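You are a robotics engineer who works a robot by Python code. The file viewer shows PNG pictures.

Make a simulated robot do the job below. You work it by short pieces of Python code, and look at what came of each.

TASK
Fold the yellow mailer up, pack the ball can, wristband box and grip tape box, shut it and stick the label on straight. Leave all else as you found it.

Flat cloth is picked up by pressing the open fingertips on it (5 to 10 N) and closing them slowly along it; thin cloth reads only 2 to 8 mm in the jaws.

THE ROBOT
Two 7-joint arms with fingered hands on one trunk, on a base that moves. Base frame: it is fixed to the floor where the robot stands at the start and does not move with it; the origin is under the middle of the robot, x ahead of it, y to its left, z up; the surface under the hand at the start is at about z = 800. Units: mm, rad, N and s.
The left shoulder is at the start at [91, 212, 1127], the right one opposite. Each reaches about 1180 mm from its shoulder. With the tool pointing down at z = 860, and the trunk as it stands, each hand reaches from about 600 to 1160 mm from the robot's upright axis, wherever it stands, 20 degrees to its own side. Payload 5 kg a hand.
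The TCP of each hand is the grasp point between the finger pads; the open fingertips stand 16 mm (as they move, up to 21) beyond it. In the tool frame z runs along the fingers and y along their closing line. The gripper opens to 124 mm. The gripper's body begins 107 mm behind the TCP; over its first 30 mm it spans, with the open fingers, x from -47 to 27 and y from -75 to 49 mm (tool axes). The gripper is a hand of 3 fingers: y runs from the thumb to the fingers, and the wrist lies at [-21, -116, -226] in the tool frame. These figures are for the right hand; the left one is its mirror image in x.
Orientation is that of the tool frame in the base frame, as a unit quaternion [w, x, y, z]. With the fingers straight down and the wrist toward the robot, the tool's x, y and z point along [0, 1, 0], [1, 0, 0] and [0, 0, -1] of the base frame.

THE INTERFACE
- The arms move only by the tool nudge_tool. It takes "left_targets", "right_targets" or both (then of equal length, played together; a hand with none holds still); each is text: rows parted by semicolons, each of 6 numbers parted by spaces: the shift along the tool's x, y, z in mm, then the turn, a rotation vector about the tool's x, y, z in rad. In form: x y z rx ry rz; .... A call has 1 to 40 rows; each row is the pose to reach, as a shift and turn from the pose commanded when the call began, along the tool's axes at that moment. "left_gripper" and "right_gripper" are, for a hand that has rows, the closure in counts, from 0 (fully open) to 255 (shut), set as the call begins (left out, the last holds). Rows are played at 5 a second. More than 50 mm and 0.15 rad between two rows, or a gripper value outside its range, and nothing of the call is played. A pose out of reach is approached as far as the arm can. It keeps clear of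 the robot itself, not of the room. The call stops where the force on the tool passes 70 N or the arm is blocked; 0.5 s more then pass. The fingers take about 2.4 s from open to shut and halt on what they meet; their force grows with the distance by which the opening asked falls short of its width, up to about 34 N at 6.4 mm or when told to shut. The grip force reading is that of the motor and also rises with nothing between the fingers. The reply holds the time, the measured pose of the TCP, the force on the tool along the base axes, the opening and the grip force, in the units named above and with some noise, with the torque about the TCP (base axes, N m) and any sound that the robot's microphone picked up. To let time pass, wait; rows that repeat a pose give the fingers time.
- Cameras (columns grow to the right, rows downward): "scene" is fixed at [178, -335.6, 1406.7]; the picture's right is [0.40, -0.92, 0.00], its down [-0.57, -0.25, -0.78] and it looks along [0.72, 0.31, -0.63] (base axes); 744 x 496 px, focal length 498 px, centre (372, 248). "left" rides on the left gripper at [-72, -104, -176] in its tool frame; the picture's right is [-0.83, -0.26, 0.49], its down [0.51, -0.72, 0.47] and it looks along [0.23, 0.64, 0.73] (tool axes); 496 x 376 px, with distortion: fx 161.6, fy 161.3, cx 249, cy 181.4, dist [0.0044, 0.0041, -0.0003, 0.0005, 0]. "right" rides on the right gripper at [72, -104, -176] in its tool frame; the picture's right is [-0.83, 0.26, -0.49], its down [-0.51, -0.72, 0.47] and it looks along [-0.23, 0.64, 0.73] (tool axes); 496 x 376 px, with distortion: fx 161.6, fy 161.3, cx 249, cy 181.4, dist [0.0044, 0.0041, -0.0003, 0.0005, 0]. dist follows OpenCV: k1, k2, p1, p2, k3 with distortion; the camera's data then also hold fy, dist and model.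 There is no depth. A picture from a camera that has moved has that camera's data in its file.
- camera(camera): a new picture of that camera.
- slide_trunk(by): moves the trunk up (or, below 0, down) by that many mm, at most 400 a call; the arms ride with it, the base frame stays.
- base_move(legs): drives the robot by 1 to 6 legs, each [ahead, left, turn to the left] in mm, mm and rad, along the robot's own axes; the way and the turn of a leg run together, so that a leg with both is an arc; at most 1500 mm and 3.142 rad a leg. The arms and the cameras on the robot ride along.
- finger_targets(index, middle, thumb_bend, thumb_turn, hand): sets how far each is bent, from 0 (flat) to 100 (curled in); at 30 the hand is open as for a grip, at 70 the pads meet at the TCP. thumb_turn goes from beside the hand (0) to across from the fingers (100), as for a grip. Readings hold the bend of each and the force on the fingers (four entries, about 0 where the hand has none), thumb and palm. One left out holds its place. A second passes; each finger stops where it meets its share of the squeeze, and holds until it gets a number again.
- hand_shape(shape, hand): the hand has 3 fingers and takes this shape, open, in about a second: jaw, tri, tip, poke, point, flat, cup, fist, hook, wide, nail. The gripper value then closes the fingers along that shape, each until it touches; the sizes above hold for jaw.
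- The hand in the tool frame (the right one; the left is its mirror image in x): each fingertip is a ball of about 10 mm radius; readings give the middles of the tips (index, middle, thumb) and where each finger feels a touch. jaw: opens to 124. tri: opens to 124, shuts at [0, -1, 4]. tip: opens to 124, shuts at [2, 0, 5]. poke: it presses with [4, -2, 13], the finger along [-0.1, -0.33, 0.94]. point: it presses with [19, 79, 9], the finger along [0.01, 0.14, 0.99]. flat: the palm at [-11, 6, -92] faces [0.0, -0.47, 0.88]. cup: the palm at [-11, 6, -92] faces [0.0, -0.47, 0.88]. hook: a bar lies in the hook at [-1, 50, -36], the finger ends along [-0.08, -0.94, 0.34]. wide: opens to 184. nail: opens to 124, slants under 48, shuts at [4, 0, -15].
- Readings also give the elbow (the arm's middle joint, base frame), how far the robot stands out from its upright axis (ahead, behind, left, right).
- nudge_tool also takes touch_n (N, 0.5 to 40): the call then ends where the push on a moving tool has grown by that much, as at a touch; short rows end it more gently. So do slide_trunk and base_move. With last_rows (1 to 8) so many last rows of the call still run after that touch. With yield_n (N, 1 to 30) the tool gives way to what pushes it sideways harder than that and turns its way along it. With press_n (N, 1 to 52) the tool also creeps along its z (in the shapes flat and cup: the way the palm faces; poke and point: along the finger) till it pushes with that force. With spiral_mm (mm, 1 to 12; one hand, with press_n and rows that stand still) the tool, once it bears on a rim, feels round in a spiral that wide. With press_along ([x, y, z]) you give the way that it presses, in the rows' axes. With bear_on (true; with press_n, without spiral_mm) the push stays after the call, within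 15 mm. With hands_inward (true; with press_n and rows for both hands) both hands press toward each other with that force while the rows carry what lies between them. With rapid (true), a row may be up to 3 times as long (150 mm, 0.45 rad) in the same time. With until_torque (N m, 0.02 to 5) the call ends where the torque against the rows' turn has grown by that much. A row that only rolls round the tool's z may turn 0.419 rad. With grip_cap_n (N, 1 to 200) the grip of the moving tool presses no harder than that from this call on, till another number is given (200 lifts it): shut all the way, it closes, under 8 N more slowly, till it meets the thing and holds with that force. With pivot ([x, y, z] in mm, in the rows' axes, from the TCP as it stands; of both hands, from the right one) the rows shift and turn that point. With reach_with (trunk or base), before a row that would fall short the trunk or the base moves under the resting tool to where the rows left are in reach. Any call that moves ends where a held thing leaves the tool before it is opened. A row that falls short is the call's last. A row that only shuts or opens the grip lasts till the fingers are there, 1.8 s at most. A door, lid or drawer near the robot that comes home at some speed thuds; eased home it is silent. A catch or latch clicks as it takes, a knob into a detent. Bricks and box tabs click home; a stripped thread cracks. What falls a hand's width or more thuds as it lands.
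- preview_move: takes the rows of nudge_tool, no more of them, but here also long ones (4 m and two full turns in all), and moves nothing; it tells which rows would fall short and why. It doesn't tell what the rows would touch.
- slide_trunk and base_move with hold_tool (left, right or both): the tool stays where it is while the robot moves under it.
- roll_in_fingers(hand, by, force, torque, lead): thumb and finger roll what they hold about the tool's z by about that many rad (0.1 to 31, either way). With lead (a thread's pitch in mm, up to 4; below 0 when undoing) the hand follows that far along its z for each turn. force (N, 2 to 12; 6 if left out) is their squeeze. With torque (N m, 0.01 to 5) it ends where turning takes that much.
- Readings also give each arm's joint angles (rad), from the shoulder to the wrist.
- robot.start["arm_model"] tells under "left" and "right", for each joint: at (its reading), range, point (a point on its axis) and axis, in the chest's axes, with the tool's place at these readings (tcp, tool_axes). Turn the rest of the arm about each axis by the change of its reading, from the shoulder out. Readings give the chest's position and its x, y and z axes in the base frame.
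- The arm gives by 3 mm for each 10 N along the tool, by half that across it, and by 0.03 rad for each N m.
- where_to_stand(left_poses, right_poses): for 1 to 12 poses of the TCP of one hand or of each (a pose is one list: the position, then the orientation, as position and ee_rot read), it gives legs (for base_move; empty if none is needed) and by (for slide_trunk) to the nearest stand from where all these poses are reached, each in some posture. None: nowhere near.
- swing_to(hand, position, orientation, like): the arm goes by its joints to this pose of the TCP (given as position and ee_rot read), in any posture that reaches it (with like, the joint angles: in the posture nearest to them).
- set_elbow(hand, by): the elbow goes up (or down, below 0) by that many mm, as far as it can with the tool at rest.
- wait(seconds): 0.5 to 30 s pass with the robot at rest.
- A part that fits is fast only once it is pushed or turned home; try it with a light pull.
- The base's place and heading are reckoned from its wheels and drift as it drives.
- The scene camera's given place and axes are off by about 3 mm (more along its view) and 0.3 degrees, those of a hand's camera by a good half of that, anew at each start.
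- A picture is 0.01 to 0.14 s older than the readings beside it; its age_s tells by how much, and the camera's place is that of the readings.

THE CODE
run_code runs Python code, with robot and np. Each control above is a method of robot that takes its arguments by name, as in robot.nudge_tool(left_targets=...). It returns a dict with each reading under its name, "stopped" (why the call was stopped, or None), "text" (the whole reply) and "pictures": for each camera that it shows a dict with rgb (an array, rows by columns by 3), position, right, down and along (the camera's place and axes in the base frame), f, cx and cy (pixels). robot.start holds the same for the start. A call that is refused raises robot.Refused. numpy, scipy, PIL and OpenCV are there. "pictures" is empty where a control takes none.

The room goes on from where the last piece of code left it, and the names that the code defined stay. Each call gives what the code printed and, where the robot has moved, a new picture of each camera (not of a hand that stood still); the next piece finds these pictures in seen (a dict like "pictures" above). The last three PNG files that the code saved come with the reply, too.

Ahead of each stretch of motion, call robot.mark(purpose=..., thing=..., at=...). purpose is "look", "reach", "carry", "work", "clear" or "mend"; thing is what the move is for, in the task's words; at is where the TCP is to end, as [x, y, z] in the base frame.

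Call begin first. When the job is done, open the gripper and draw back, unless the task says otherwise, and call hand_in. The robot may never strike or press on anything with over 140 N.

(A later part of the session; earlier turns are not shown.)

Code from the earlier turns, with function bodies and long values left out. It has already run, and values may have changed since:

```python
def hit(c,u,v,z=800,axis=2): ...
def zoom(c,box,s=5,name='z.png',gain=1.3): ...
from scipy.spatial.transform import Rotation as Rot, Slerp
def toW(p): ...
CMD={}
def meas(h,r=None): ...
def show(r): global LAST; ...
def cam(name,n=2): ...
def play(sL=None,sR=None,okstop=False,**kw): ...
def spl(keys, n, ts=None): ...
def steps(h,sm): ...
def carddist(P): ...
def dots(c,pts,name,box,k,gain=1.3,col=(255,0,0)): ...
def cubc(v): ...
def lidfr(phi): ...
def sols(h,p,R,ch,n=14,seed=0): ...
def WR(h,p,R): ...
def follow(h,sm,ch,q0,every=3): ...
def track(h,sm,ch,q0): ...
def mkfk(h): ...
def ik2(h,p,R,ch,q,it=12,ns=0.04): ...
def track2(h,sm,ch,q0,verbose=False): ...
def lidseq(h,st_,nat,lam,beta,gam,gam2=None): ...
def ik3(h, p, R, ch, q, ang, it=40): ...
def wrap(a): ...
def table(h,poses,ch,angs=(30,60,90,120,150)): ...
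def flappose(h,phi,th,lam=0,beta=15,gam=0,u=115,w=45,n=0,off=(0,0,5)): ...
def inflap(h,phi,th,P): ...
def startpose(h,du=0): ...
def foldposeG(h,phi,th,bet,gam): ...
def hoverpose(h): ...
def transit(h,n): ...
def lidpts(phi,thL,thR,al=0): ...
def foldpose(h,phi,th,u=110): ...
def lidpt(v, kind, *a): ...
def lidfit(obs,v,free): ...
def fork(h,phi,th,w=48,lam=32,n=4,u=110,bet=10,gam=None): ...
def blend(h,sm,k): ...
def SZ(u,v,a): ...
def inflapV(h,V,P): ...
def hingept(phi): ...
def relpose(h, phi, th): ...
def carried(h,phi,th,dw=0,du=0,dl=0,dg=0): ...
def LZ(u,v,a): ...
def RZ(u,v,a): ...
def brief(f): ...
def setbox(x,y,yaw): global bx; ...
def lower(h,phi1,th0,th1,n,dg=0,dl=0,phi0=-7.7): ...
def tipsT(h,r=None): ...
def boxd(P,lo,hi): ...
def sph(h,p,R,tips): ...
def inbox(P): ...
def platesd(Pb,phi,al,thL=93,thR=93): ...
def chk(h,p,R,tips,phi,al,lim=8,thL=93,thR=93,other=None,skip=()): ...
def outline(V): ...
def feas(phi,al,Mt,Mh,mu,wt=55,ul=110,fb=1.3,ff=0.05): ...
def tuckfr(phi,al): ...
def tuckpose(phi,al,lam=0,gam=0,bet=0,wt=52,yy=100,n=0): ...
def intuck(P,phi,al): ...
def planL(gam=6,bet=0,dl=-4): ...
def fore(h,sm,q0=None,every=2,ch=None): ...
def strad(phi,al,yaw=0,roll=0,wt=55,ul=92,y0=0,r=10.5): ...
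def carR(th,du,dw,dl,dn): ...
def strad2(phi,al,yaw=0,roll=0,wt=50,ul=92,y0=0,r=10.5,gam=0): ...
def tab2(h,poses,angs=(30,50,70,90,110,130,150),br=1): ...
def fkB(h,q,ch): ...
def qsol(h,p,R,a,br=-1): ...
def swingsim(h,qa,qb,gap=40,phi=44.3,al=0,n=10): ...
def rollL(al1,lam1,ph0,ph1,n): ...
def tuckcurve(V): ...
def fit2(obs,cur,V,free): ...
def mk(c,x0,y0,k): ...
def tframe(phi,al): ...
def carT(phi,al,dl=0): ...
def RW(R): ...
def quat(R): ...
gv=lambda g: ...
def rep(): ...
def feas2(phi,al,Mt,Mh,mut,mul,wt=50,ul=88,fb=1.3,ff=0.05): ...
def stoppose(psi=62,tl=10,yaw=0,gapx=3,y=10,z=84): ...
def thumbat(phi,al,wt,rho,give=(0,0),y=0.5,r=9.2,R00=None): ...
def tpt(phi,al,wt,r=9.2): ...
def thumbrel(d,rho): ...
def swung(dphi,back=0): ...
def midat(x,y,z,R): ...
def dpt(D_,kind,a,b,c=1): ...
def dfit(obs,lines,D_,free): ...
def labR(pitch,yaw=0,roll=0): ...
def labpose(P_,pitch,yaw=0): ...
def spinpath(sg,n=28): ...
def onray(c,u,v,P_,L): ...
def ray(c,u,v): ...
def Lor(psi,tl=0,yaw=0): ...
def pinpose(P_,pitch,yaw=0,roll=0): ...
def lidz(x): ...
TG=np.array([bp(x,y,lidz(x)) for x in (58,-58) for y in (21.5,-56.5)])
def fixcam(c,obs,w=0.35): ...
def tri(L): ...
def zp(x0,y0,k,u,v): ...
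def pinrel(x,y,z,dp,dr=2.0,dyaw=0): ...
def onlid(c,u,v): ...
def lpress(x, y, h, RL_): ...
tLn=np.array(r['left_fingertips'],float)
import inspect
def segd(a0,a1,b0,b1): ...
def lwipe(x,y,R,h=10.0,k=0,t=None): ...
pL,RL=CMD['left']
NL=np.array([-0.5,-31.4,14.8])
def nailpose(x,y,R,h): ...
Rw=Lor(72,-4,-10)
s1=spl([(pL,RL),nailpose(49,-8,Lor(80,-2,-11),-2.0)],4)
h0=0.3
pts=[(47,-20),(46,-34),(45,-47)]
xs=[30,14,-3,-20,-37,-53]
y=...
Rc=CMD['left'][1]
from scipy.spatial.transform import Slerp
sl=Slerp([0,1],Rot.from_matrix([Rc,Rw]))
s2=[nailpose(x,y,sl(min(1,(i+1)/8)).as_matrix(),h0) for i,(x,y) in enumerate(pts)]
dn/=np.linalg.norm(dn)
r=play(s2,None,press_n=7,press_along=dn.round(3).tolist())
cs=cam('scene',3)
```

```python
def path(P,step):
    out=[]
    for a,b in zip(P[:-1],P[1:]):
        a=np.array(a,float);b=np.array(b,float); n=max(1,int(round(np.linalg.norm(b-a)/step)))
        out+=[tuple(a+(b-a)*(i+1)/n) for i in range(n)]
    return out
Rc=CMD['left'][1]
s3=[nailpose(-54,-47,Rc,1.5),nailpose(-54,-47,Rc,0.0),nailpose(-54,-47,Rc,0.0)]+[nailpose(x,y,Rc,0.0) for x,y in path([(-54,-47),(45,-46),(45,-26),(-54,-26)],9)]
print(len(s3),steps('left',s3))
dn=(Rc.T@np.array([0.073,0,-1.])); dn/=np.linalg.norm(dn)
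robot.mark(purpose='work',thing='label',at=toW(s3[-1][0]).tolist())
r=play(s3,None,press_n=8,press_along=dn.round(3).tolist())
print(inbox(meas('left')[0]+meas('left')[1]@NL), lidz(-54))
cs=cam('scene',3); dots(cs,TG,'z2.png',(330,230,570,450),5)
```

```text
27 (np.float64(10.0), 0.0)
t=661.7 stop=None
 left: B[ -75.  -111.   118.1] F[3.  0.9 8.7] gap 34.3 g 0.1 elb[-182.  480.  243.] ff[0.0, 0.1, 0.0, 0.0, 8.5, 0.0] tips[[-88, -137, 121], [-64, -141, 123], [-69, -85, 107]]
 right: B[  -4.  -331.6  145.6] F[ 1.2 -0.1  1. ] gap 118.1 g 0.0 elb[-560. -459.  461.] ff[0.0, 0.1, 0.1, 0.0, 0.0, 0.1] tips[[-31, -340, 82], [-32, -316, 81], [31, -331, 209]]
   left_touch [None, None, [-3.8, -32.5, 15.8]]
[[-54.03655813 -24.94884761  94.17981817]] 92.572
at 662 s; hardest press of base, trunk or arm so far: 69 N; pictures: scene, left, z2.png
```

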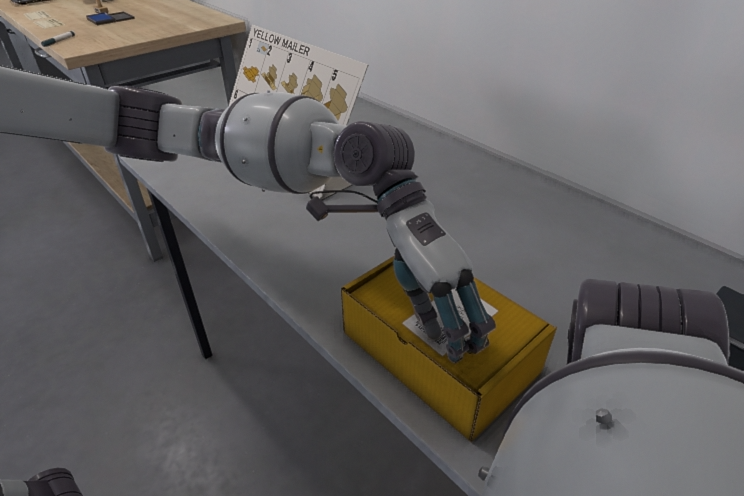

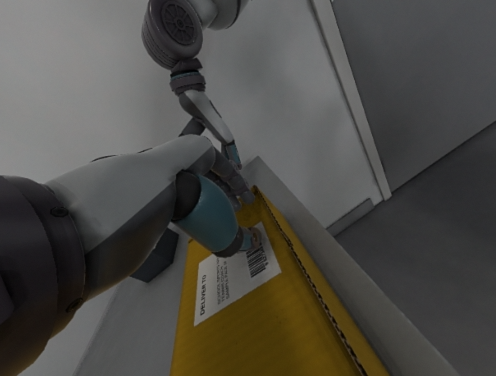

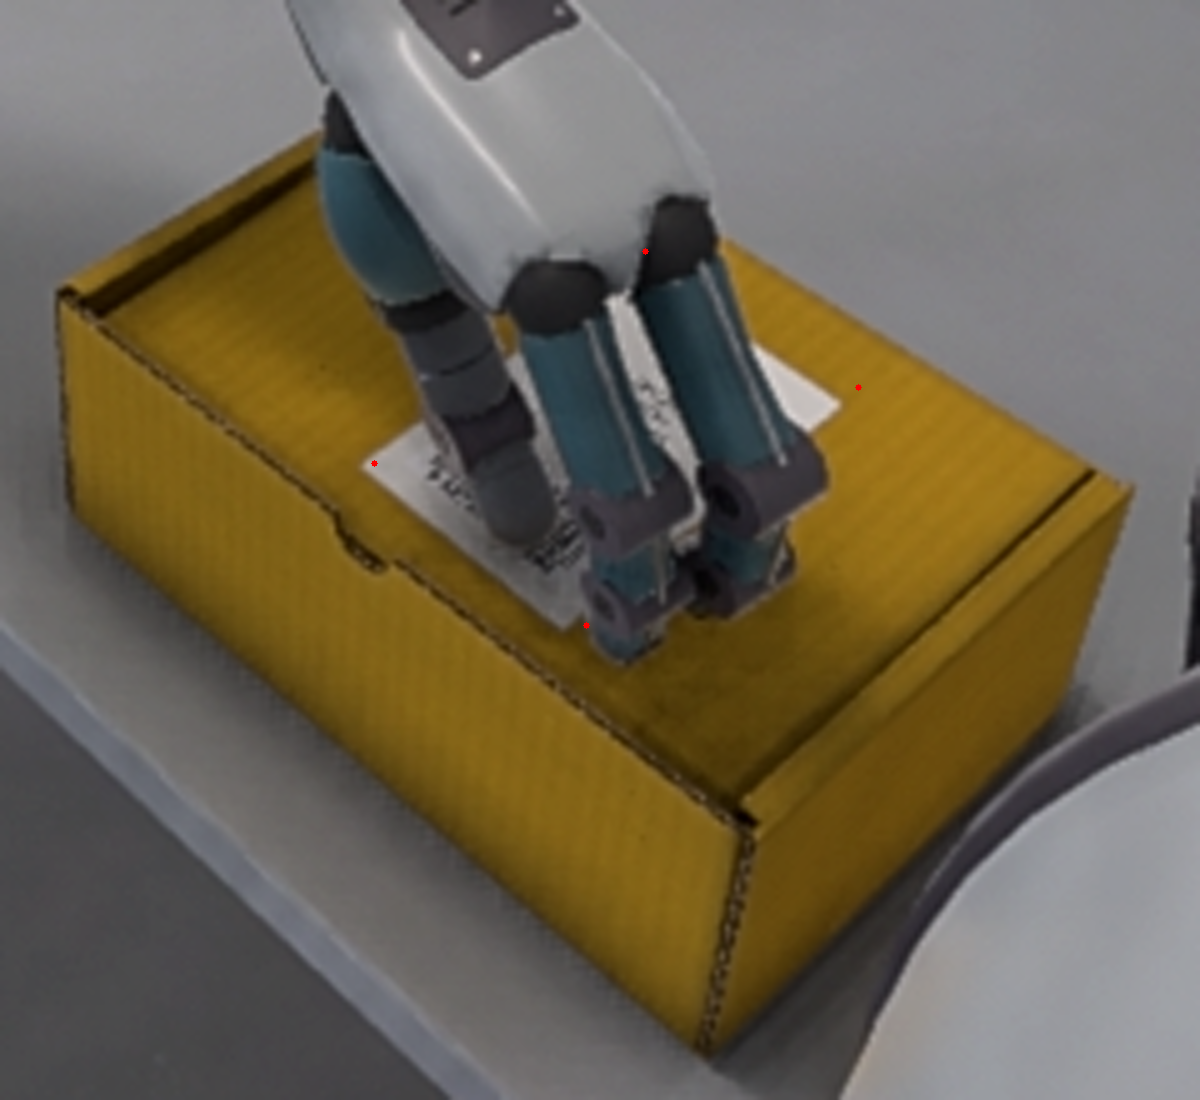

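```python
Rc=CMD['left'][1]
s4=[nailpose(x,y,Rc,1.5) for x,y in path([(-54,-25),(-54,-6),(45,-6),(45,15),(-54,15)],9)]
print(len(s4),steps('left',s4))
dn=(Rc.T@np.array([0.073,0,-1.])); dn/=np.linalg.norm(dn)
robot.mark(purpose='work',thing='label',at=toW(s4[-1][0]).tolist())
r=play(s4,None,press_n=8,press_along=dn.round(3).tolist())
print(inbox(meas('left')[0]+meas('left')[1]@NL), lidz(-54))
cs=cam('scene',3); dots(cs,TG,'z2.png',(330,230,570,450),5)
```

```text
26 (np.float64(10.5), 0.0)
t=667.4 stop=None
 left: B[-74.5 -72.5 118.9] F[1.2 0.5 8. ] gap 35.3 g 0.0 elb[-190.  514.  242.] ff[0.0, 0.0, 0.0, 0.1, 7.9, 0.0] tips[[-88, -98, 122], [-64, -102, 124], [-70, -47, 107]]
 right: B[  -3.9 -331.8  145.4] F[-0.5  0.3  1. ] gap 118.1 g 0.1 elb[-560. -459.  461.] ff[0.1, 0.0, 0.0, 0.0, 0.1, 0.0] tips[[-30, -340, 82], [-32, -316, 81], [31, -332, 209]]
   left_touch [None, None, [-4.6, -32.4, 16.9]]
[[-53.52888191  13.5737433   94.97540421]] 92.572
at 667 s; hardest press of base, trunk or arm so far: 69 N; pictures: scene, left, z2.png
```

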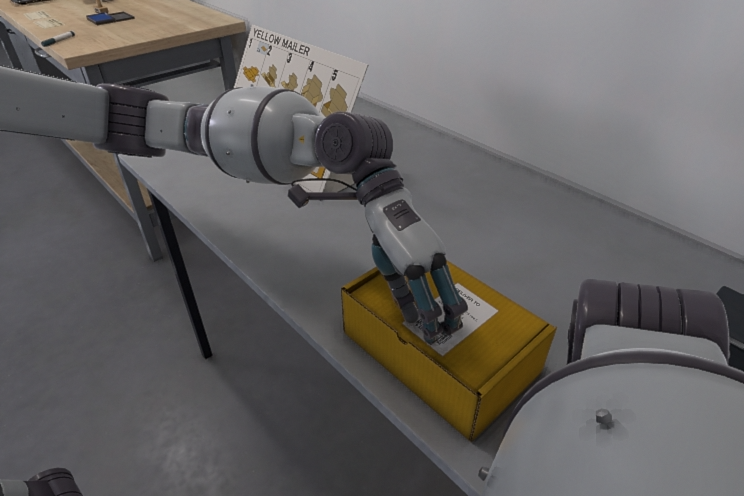

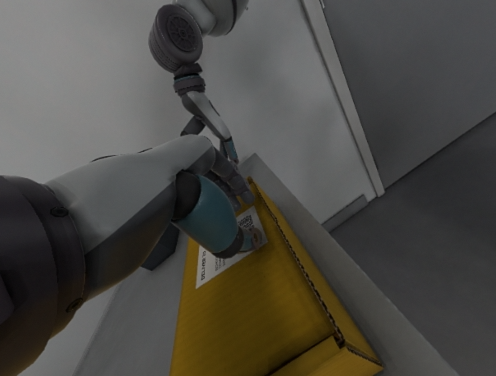

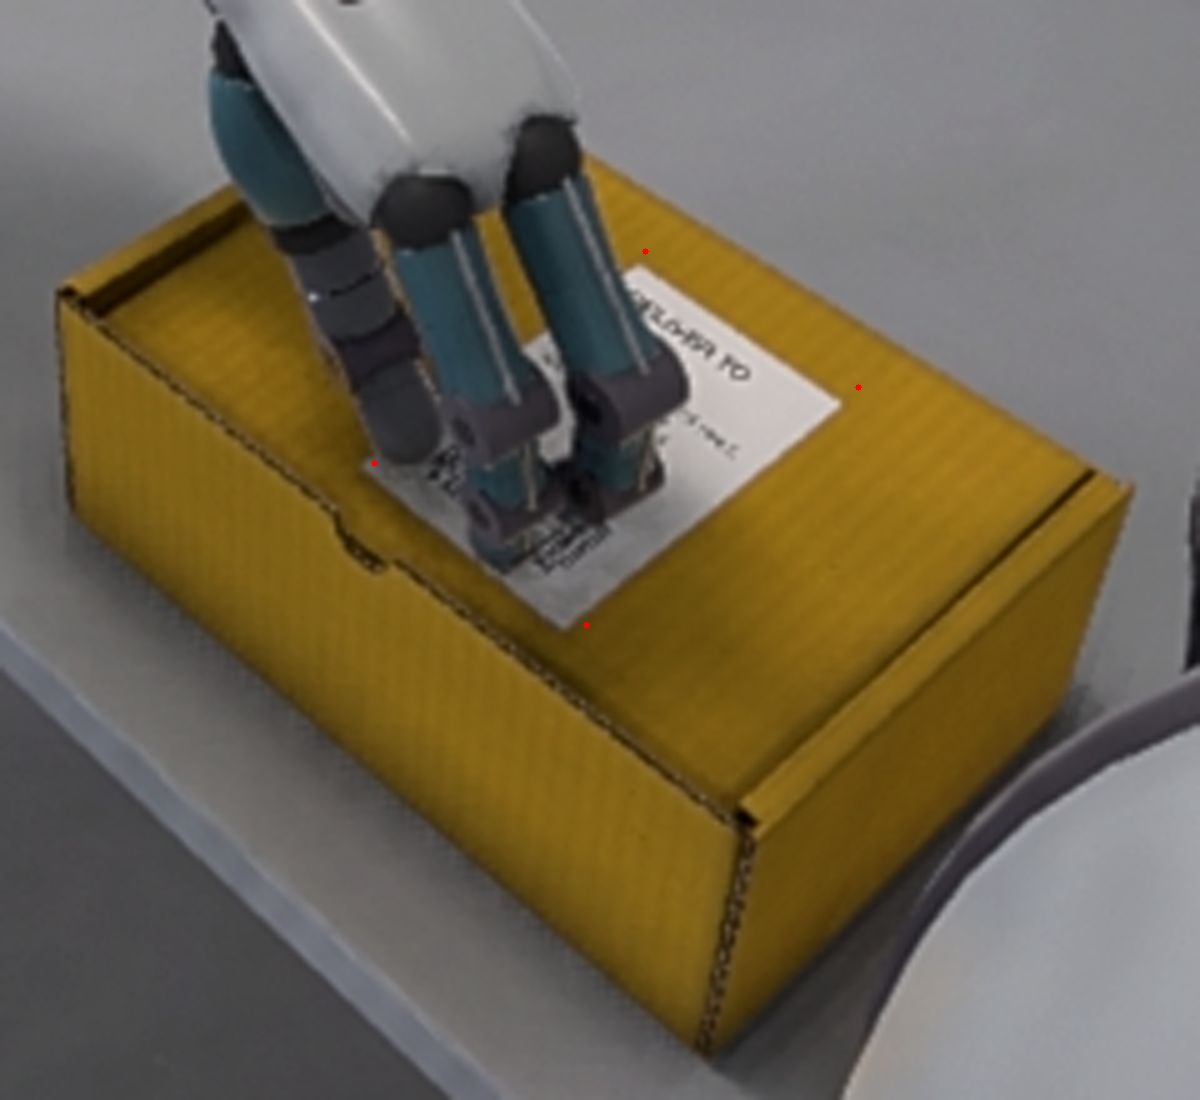

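```python
pL,RL=CMD['left']
keys=[(pL,RL),(pL+np.array([2,10,35.]),RL),(np.array([0,90,250.]),Lor(74,-2,-12))]
s5=spl(keys,9)
print(steps('left',s5)); q=fore('left',s5,every=2)
tW=np.array([[-9,105,-19],[16,105,-19],[0,-104,-20.]])
for i,(p,R) in enumerate(s5):
    a=min(1,(i+1)/10); tt=tLn*(1-a)+tW*a
    print(p.round(),chk('left',p,R,tt,94,88,20,other=('right',*CMD['right'],tipsT('right'))))
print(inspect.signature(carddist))
W=WR('left',*s5[-1]); print(W, carddist(np.array([W, s5[-1][0]+s5[-1][1]@tW[2]])))
```

```text
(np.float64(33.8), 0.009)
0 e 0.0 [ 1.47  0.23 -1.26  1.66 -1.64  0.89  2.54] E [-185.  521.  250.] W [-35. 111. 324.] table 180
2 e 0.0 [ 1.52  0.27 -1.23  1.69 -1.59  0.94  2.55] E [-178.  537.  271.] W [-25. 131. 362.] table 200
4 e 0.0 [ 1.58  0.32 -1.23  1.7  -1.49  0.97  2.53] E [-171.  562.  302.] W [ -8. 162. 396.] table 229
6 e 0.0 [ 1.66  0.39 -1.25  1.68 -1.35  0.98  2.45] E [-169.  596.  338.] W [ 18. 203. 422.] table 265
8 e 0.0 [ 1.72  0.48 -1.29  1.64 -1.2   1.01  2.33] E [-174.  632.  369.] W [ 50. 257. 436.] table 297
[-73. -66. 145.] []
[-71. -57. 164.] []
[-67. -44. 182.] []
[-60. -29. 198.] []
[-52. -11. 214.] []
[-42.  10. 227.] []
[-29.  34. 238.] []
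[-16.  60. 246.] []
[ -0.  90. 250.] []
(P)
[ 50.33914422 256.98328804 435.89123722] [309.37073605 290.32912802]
at 667 s; hardest press of base, trunk or arm so far: 69 N; pictures: none, as the robot has not moved
```

```python
robot.mark(purpose='clear',thing='label',at=toW(s5[-1][0]).tolist())
r=play(s5,None,left_gripper=0)
cs=cam('scene',4); zoom(cs,(330,230,570,450),5,'z2.png',1.3)
cl=cam('left',4); zoom(cl,(124,60,496,376),3,'z3.png',1.6)
```

```text
t=669.8 stop=None
 left: B[  0.3  88.8 245.8] F[-0.9  0.7  0.3] gap 176.0 g 0.1 elb[-186.  610.  313.] ff[0.0, 0.0, 0.1, 0.0, 0.0, 0.0] tips[[-29, 1, 290], [-4, -4, 289], [22, 187, 234]]
 right: B[  -4.4 -332.1  145.1] F[0.4 1.2 1. ] gap 118.1 g 0.1 elb[-560. -459.  461.] ff[0.1, 0.1, 0.0, 0.1, 0.0, 0.0] tips[[-31, -340, 82], [-32, -316, 80], [30, -332, 209]]
  off by left [ 0.3 -1.2 -4.2]
at 670 s; hardest press of base, trunk or arm so far: 69 N; pictures: scene, left, z2.png, z3.png
```

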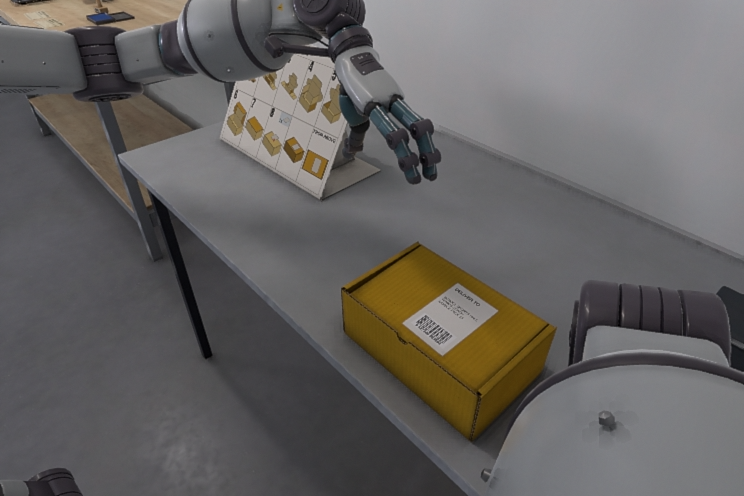

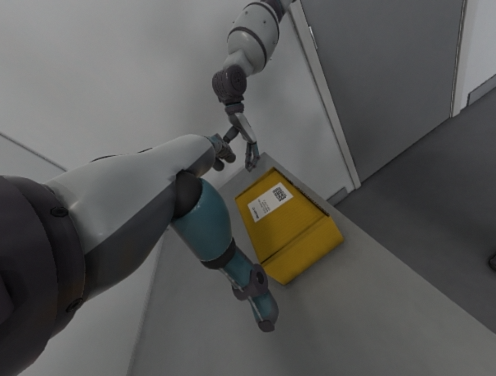

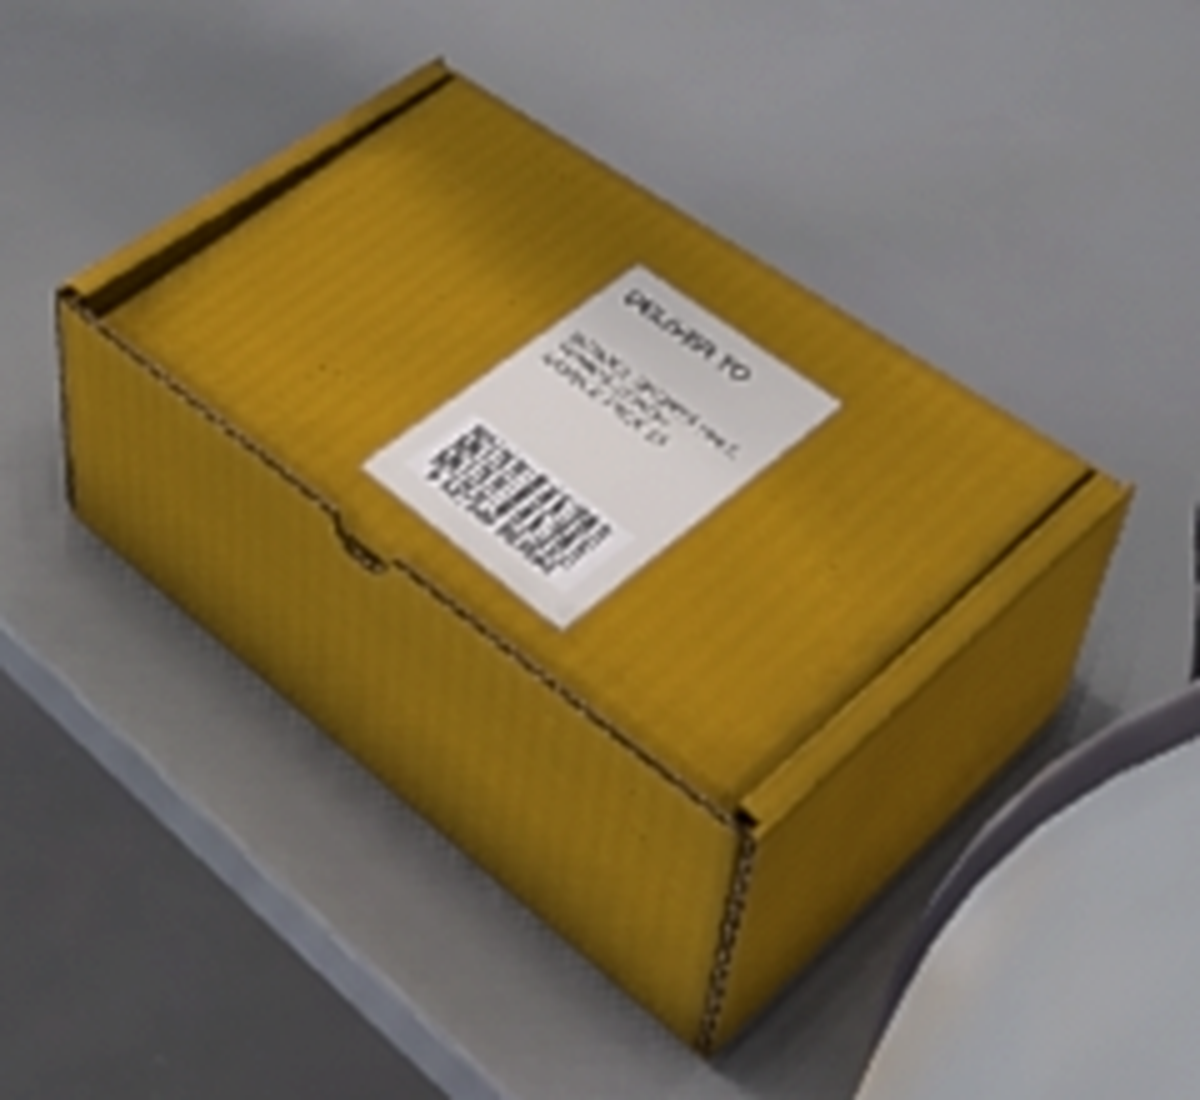

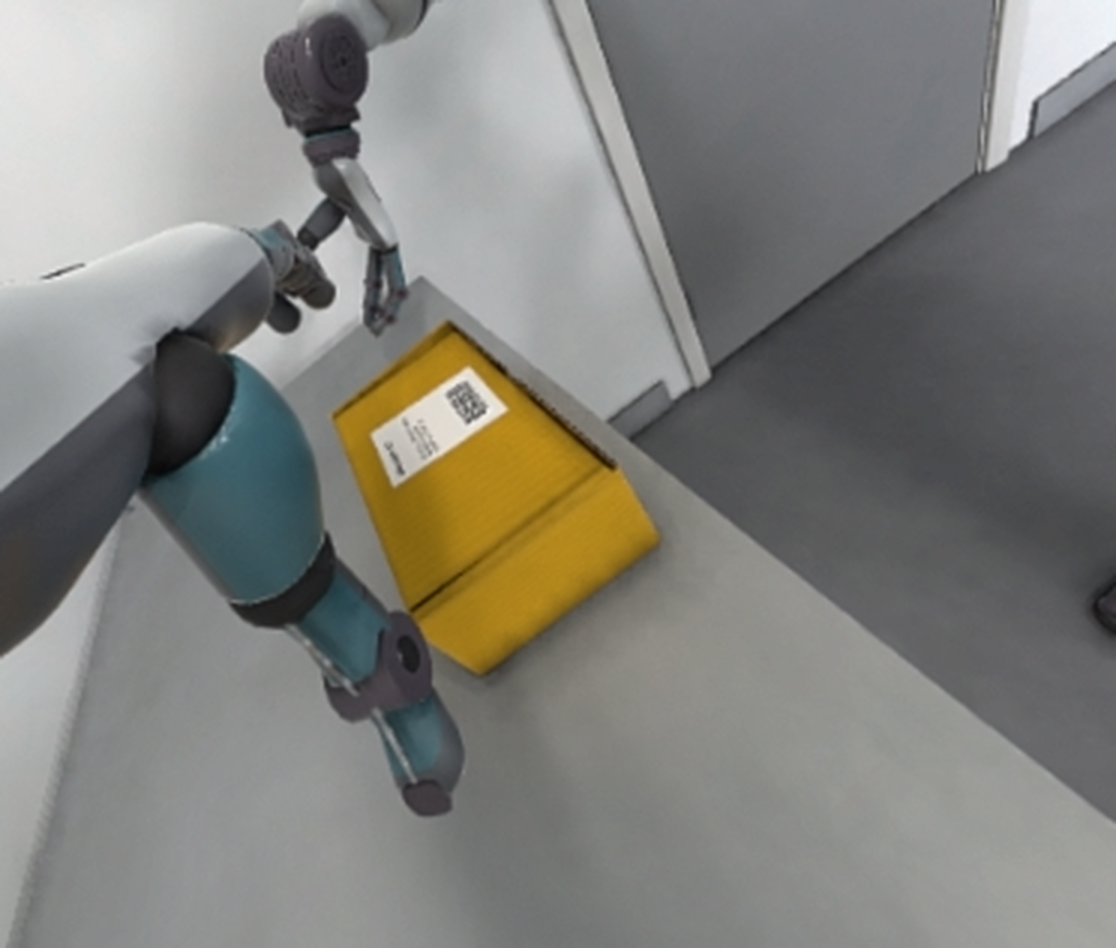

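```python
r=robot.wait(seconds=3); show(r)
cs2=cam('scene',4); zoom(cs2,(330,230,570,450),5,'z2.png',1.3)
d=np.abs(cs2['rgb'].astype(float)-cs['rgb'].astype(float))[235:445,335:560].mean(2)
print('picture change over the box: mean %.2f, 99.9%% %.1f'%(d.mean(),np.percentile(d,99.9)))
Lc=np.array([onlid(cs2,*zp(330,230,5,u,v)) for u,v in [(639,264),(842,404),(563,631),(361,467)]]); print(Lc)
ang=lambda a,b: np.degrees(np.arctan2(b[1]-a[1],b[0]-a[0]))
print('long edges',ang(Lc[3],Lc[0]),ang(Lc[2],Lc[1]),'short',ang(Lc[1],Lc[0])-90,ang(Lc[2],Lc[3])-90,'centre',Lc.mean(0))
Bc=np.array([inbox(hit(cs2,*zp(330,230,5,u,v),z=103))[0] for u,v in [(441,58),(1134,486),(757,838),(57,290)]]); print(Bc.round(1))
print('box sides',ang(Bc[3],Bc[0]),ang(Bc[2],Bc[1]),'front/back',ang(Bc[1],Bc[0])-90,ang(Bc[2],Bc[3])-90,'centre',Bc.mean(0))
```

```text
t=672.9 stop=None
 left: B[  0.4  89.  245.4] F[0.3 0.  0.2] gap 183.2 g 0.0 elb[-184.  606.  313.] ff[0.0, 0.1, 0.0, 0.0, 0.0, 0.0] tips[[-30, 1, 292], [-5, -5, 292], [23, 192, 237]]
 right: B[  -4.3 -331.6  145.2] F[0.2 0.2 0.3] gap 118.1 g 0.2 elb[-560. -459.  461.] ff[0.1, 0.1, 0.0, 0.0, 0.0, 0.0] tips[[-31, -340, 82], [-32, -316, 81], [30, -331, 209]]
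   left_mean force [0.11, 0.1, 0.13]
   right_mean force [-0.04, 0.13, -0.05]
picture change over the box: mean 0.83, 99.9% 65.6
[[ 52.2  19.3 100.8]
 [ 49.4 -57.1 100.6]
 [-63.9 -53.6  92.3]
 [-61.9  22.9  92.5]]
long edges -1.8071551511926953 -1.7693863707819333 short -2.0989059332035396 -1.4975877390175185 centre [ -6.05  -17.125  96.55 ]
[[  79.8  127.5  103. ]
 [  80.2 -130.4  103. ]
 [ -84.  -130.7  103. ]
 [ -85.2  127.1  103. ]]
box sides 0.12471406909282487 0.10903835282130304 front/back 0.08091644407394938 0.2648541969538343 centre [ -2.32310897  -1.63376999 103.        ]
at 673 s; hardest press of base, trunk or arm so far: 69 N; pictures: scene, left, z2.png
```

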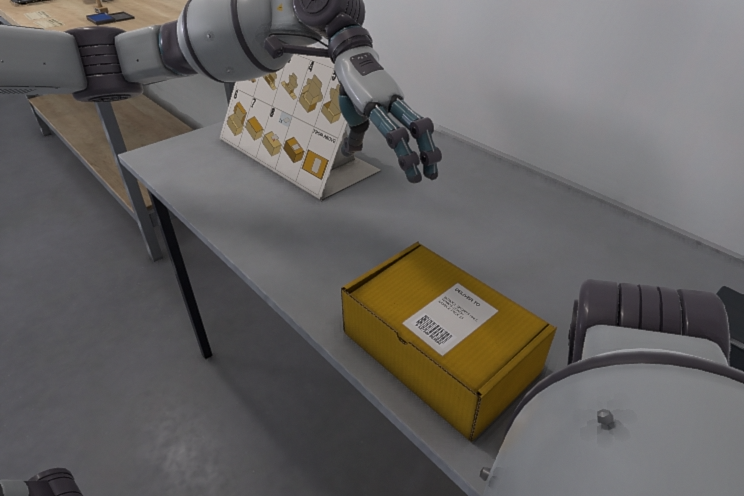

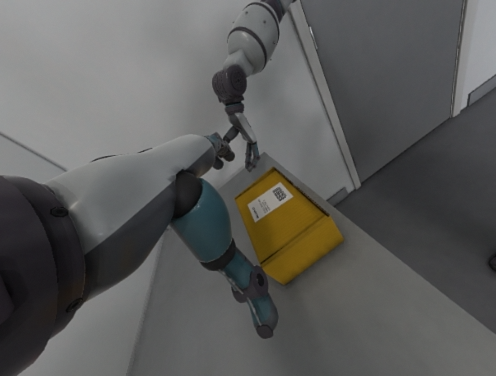

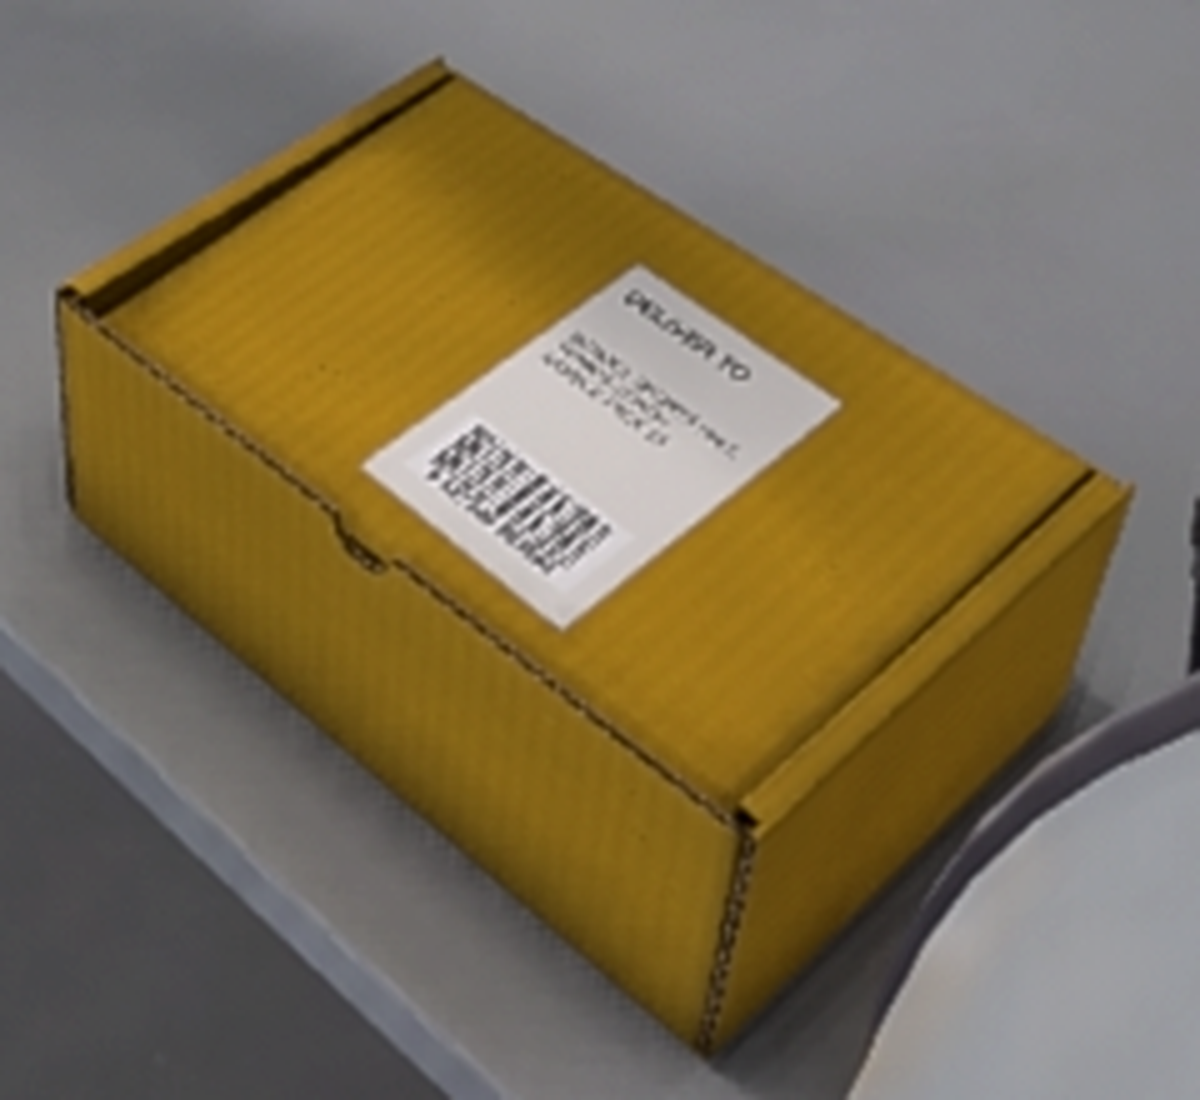

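Request:
hand_in()

```text
Handed in.
```

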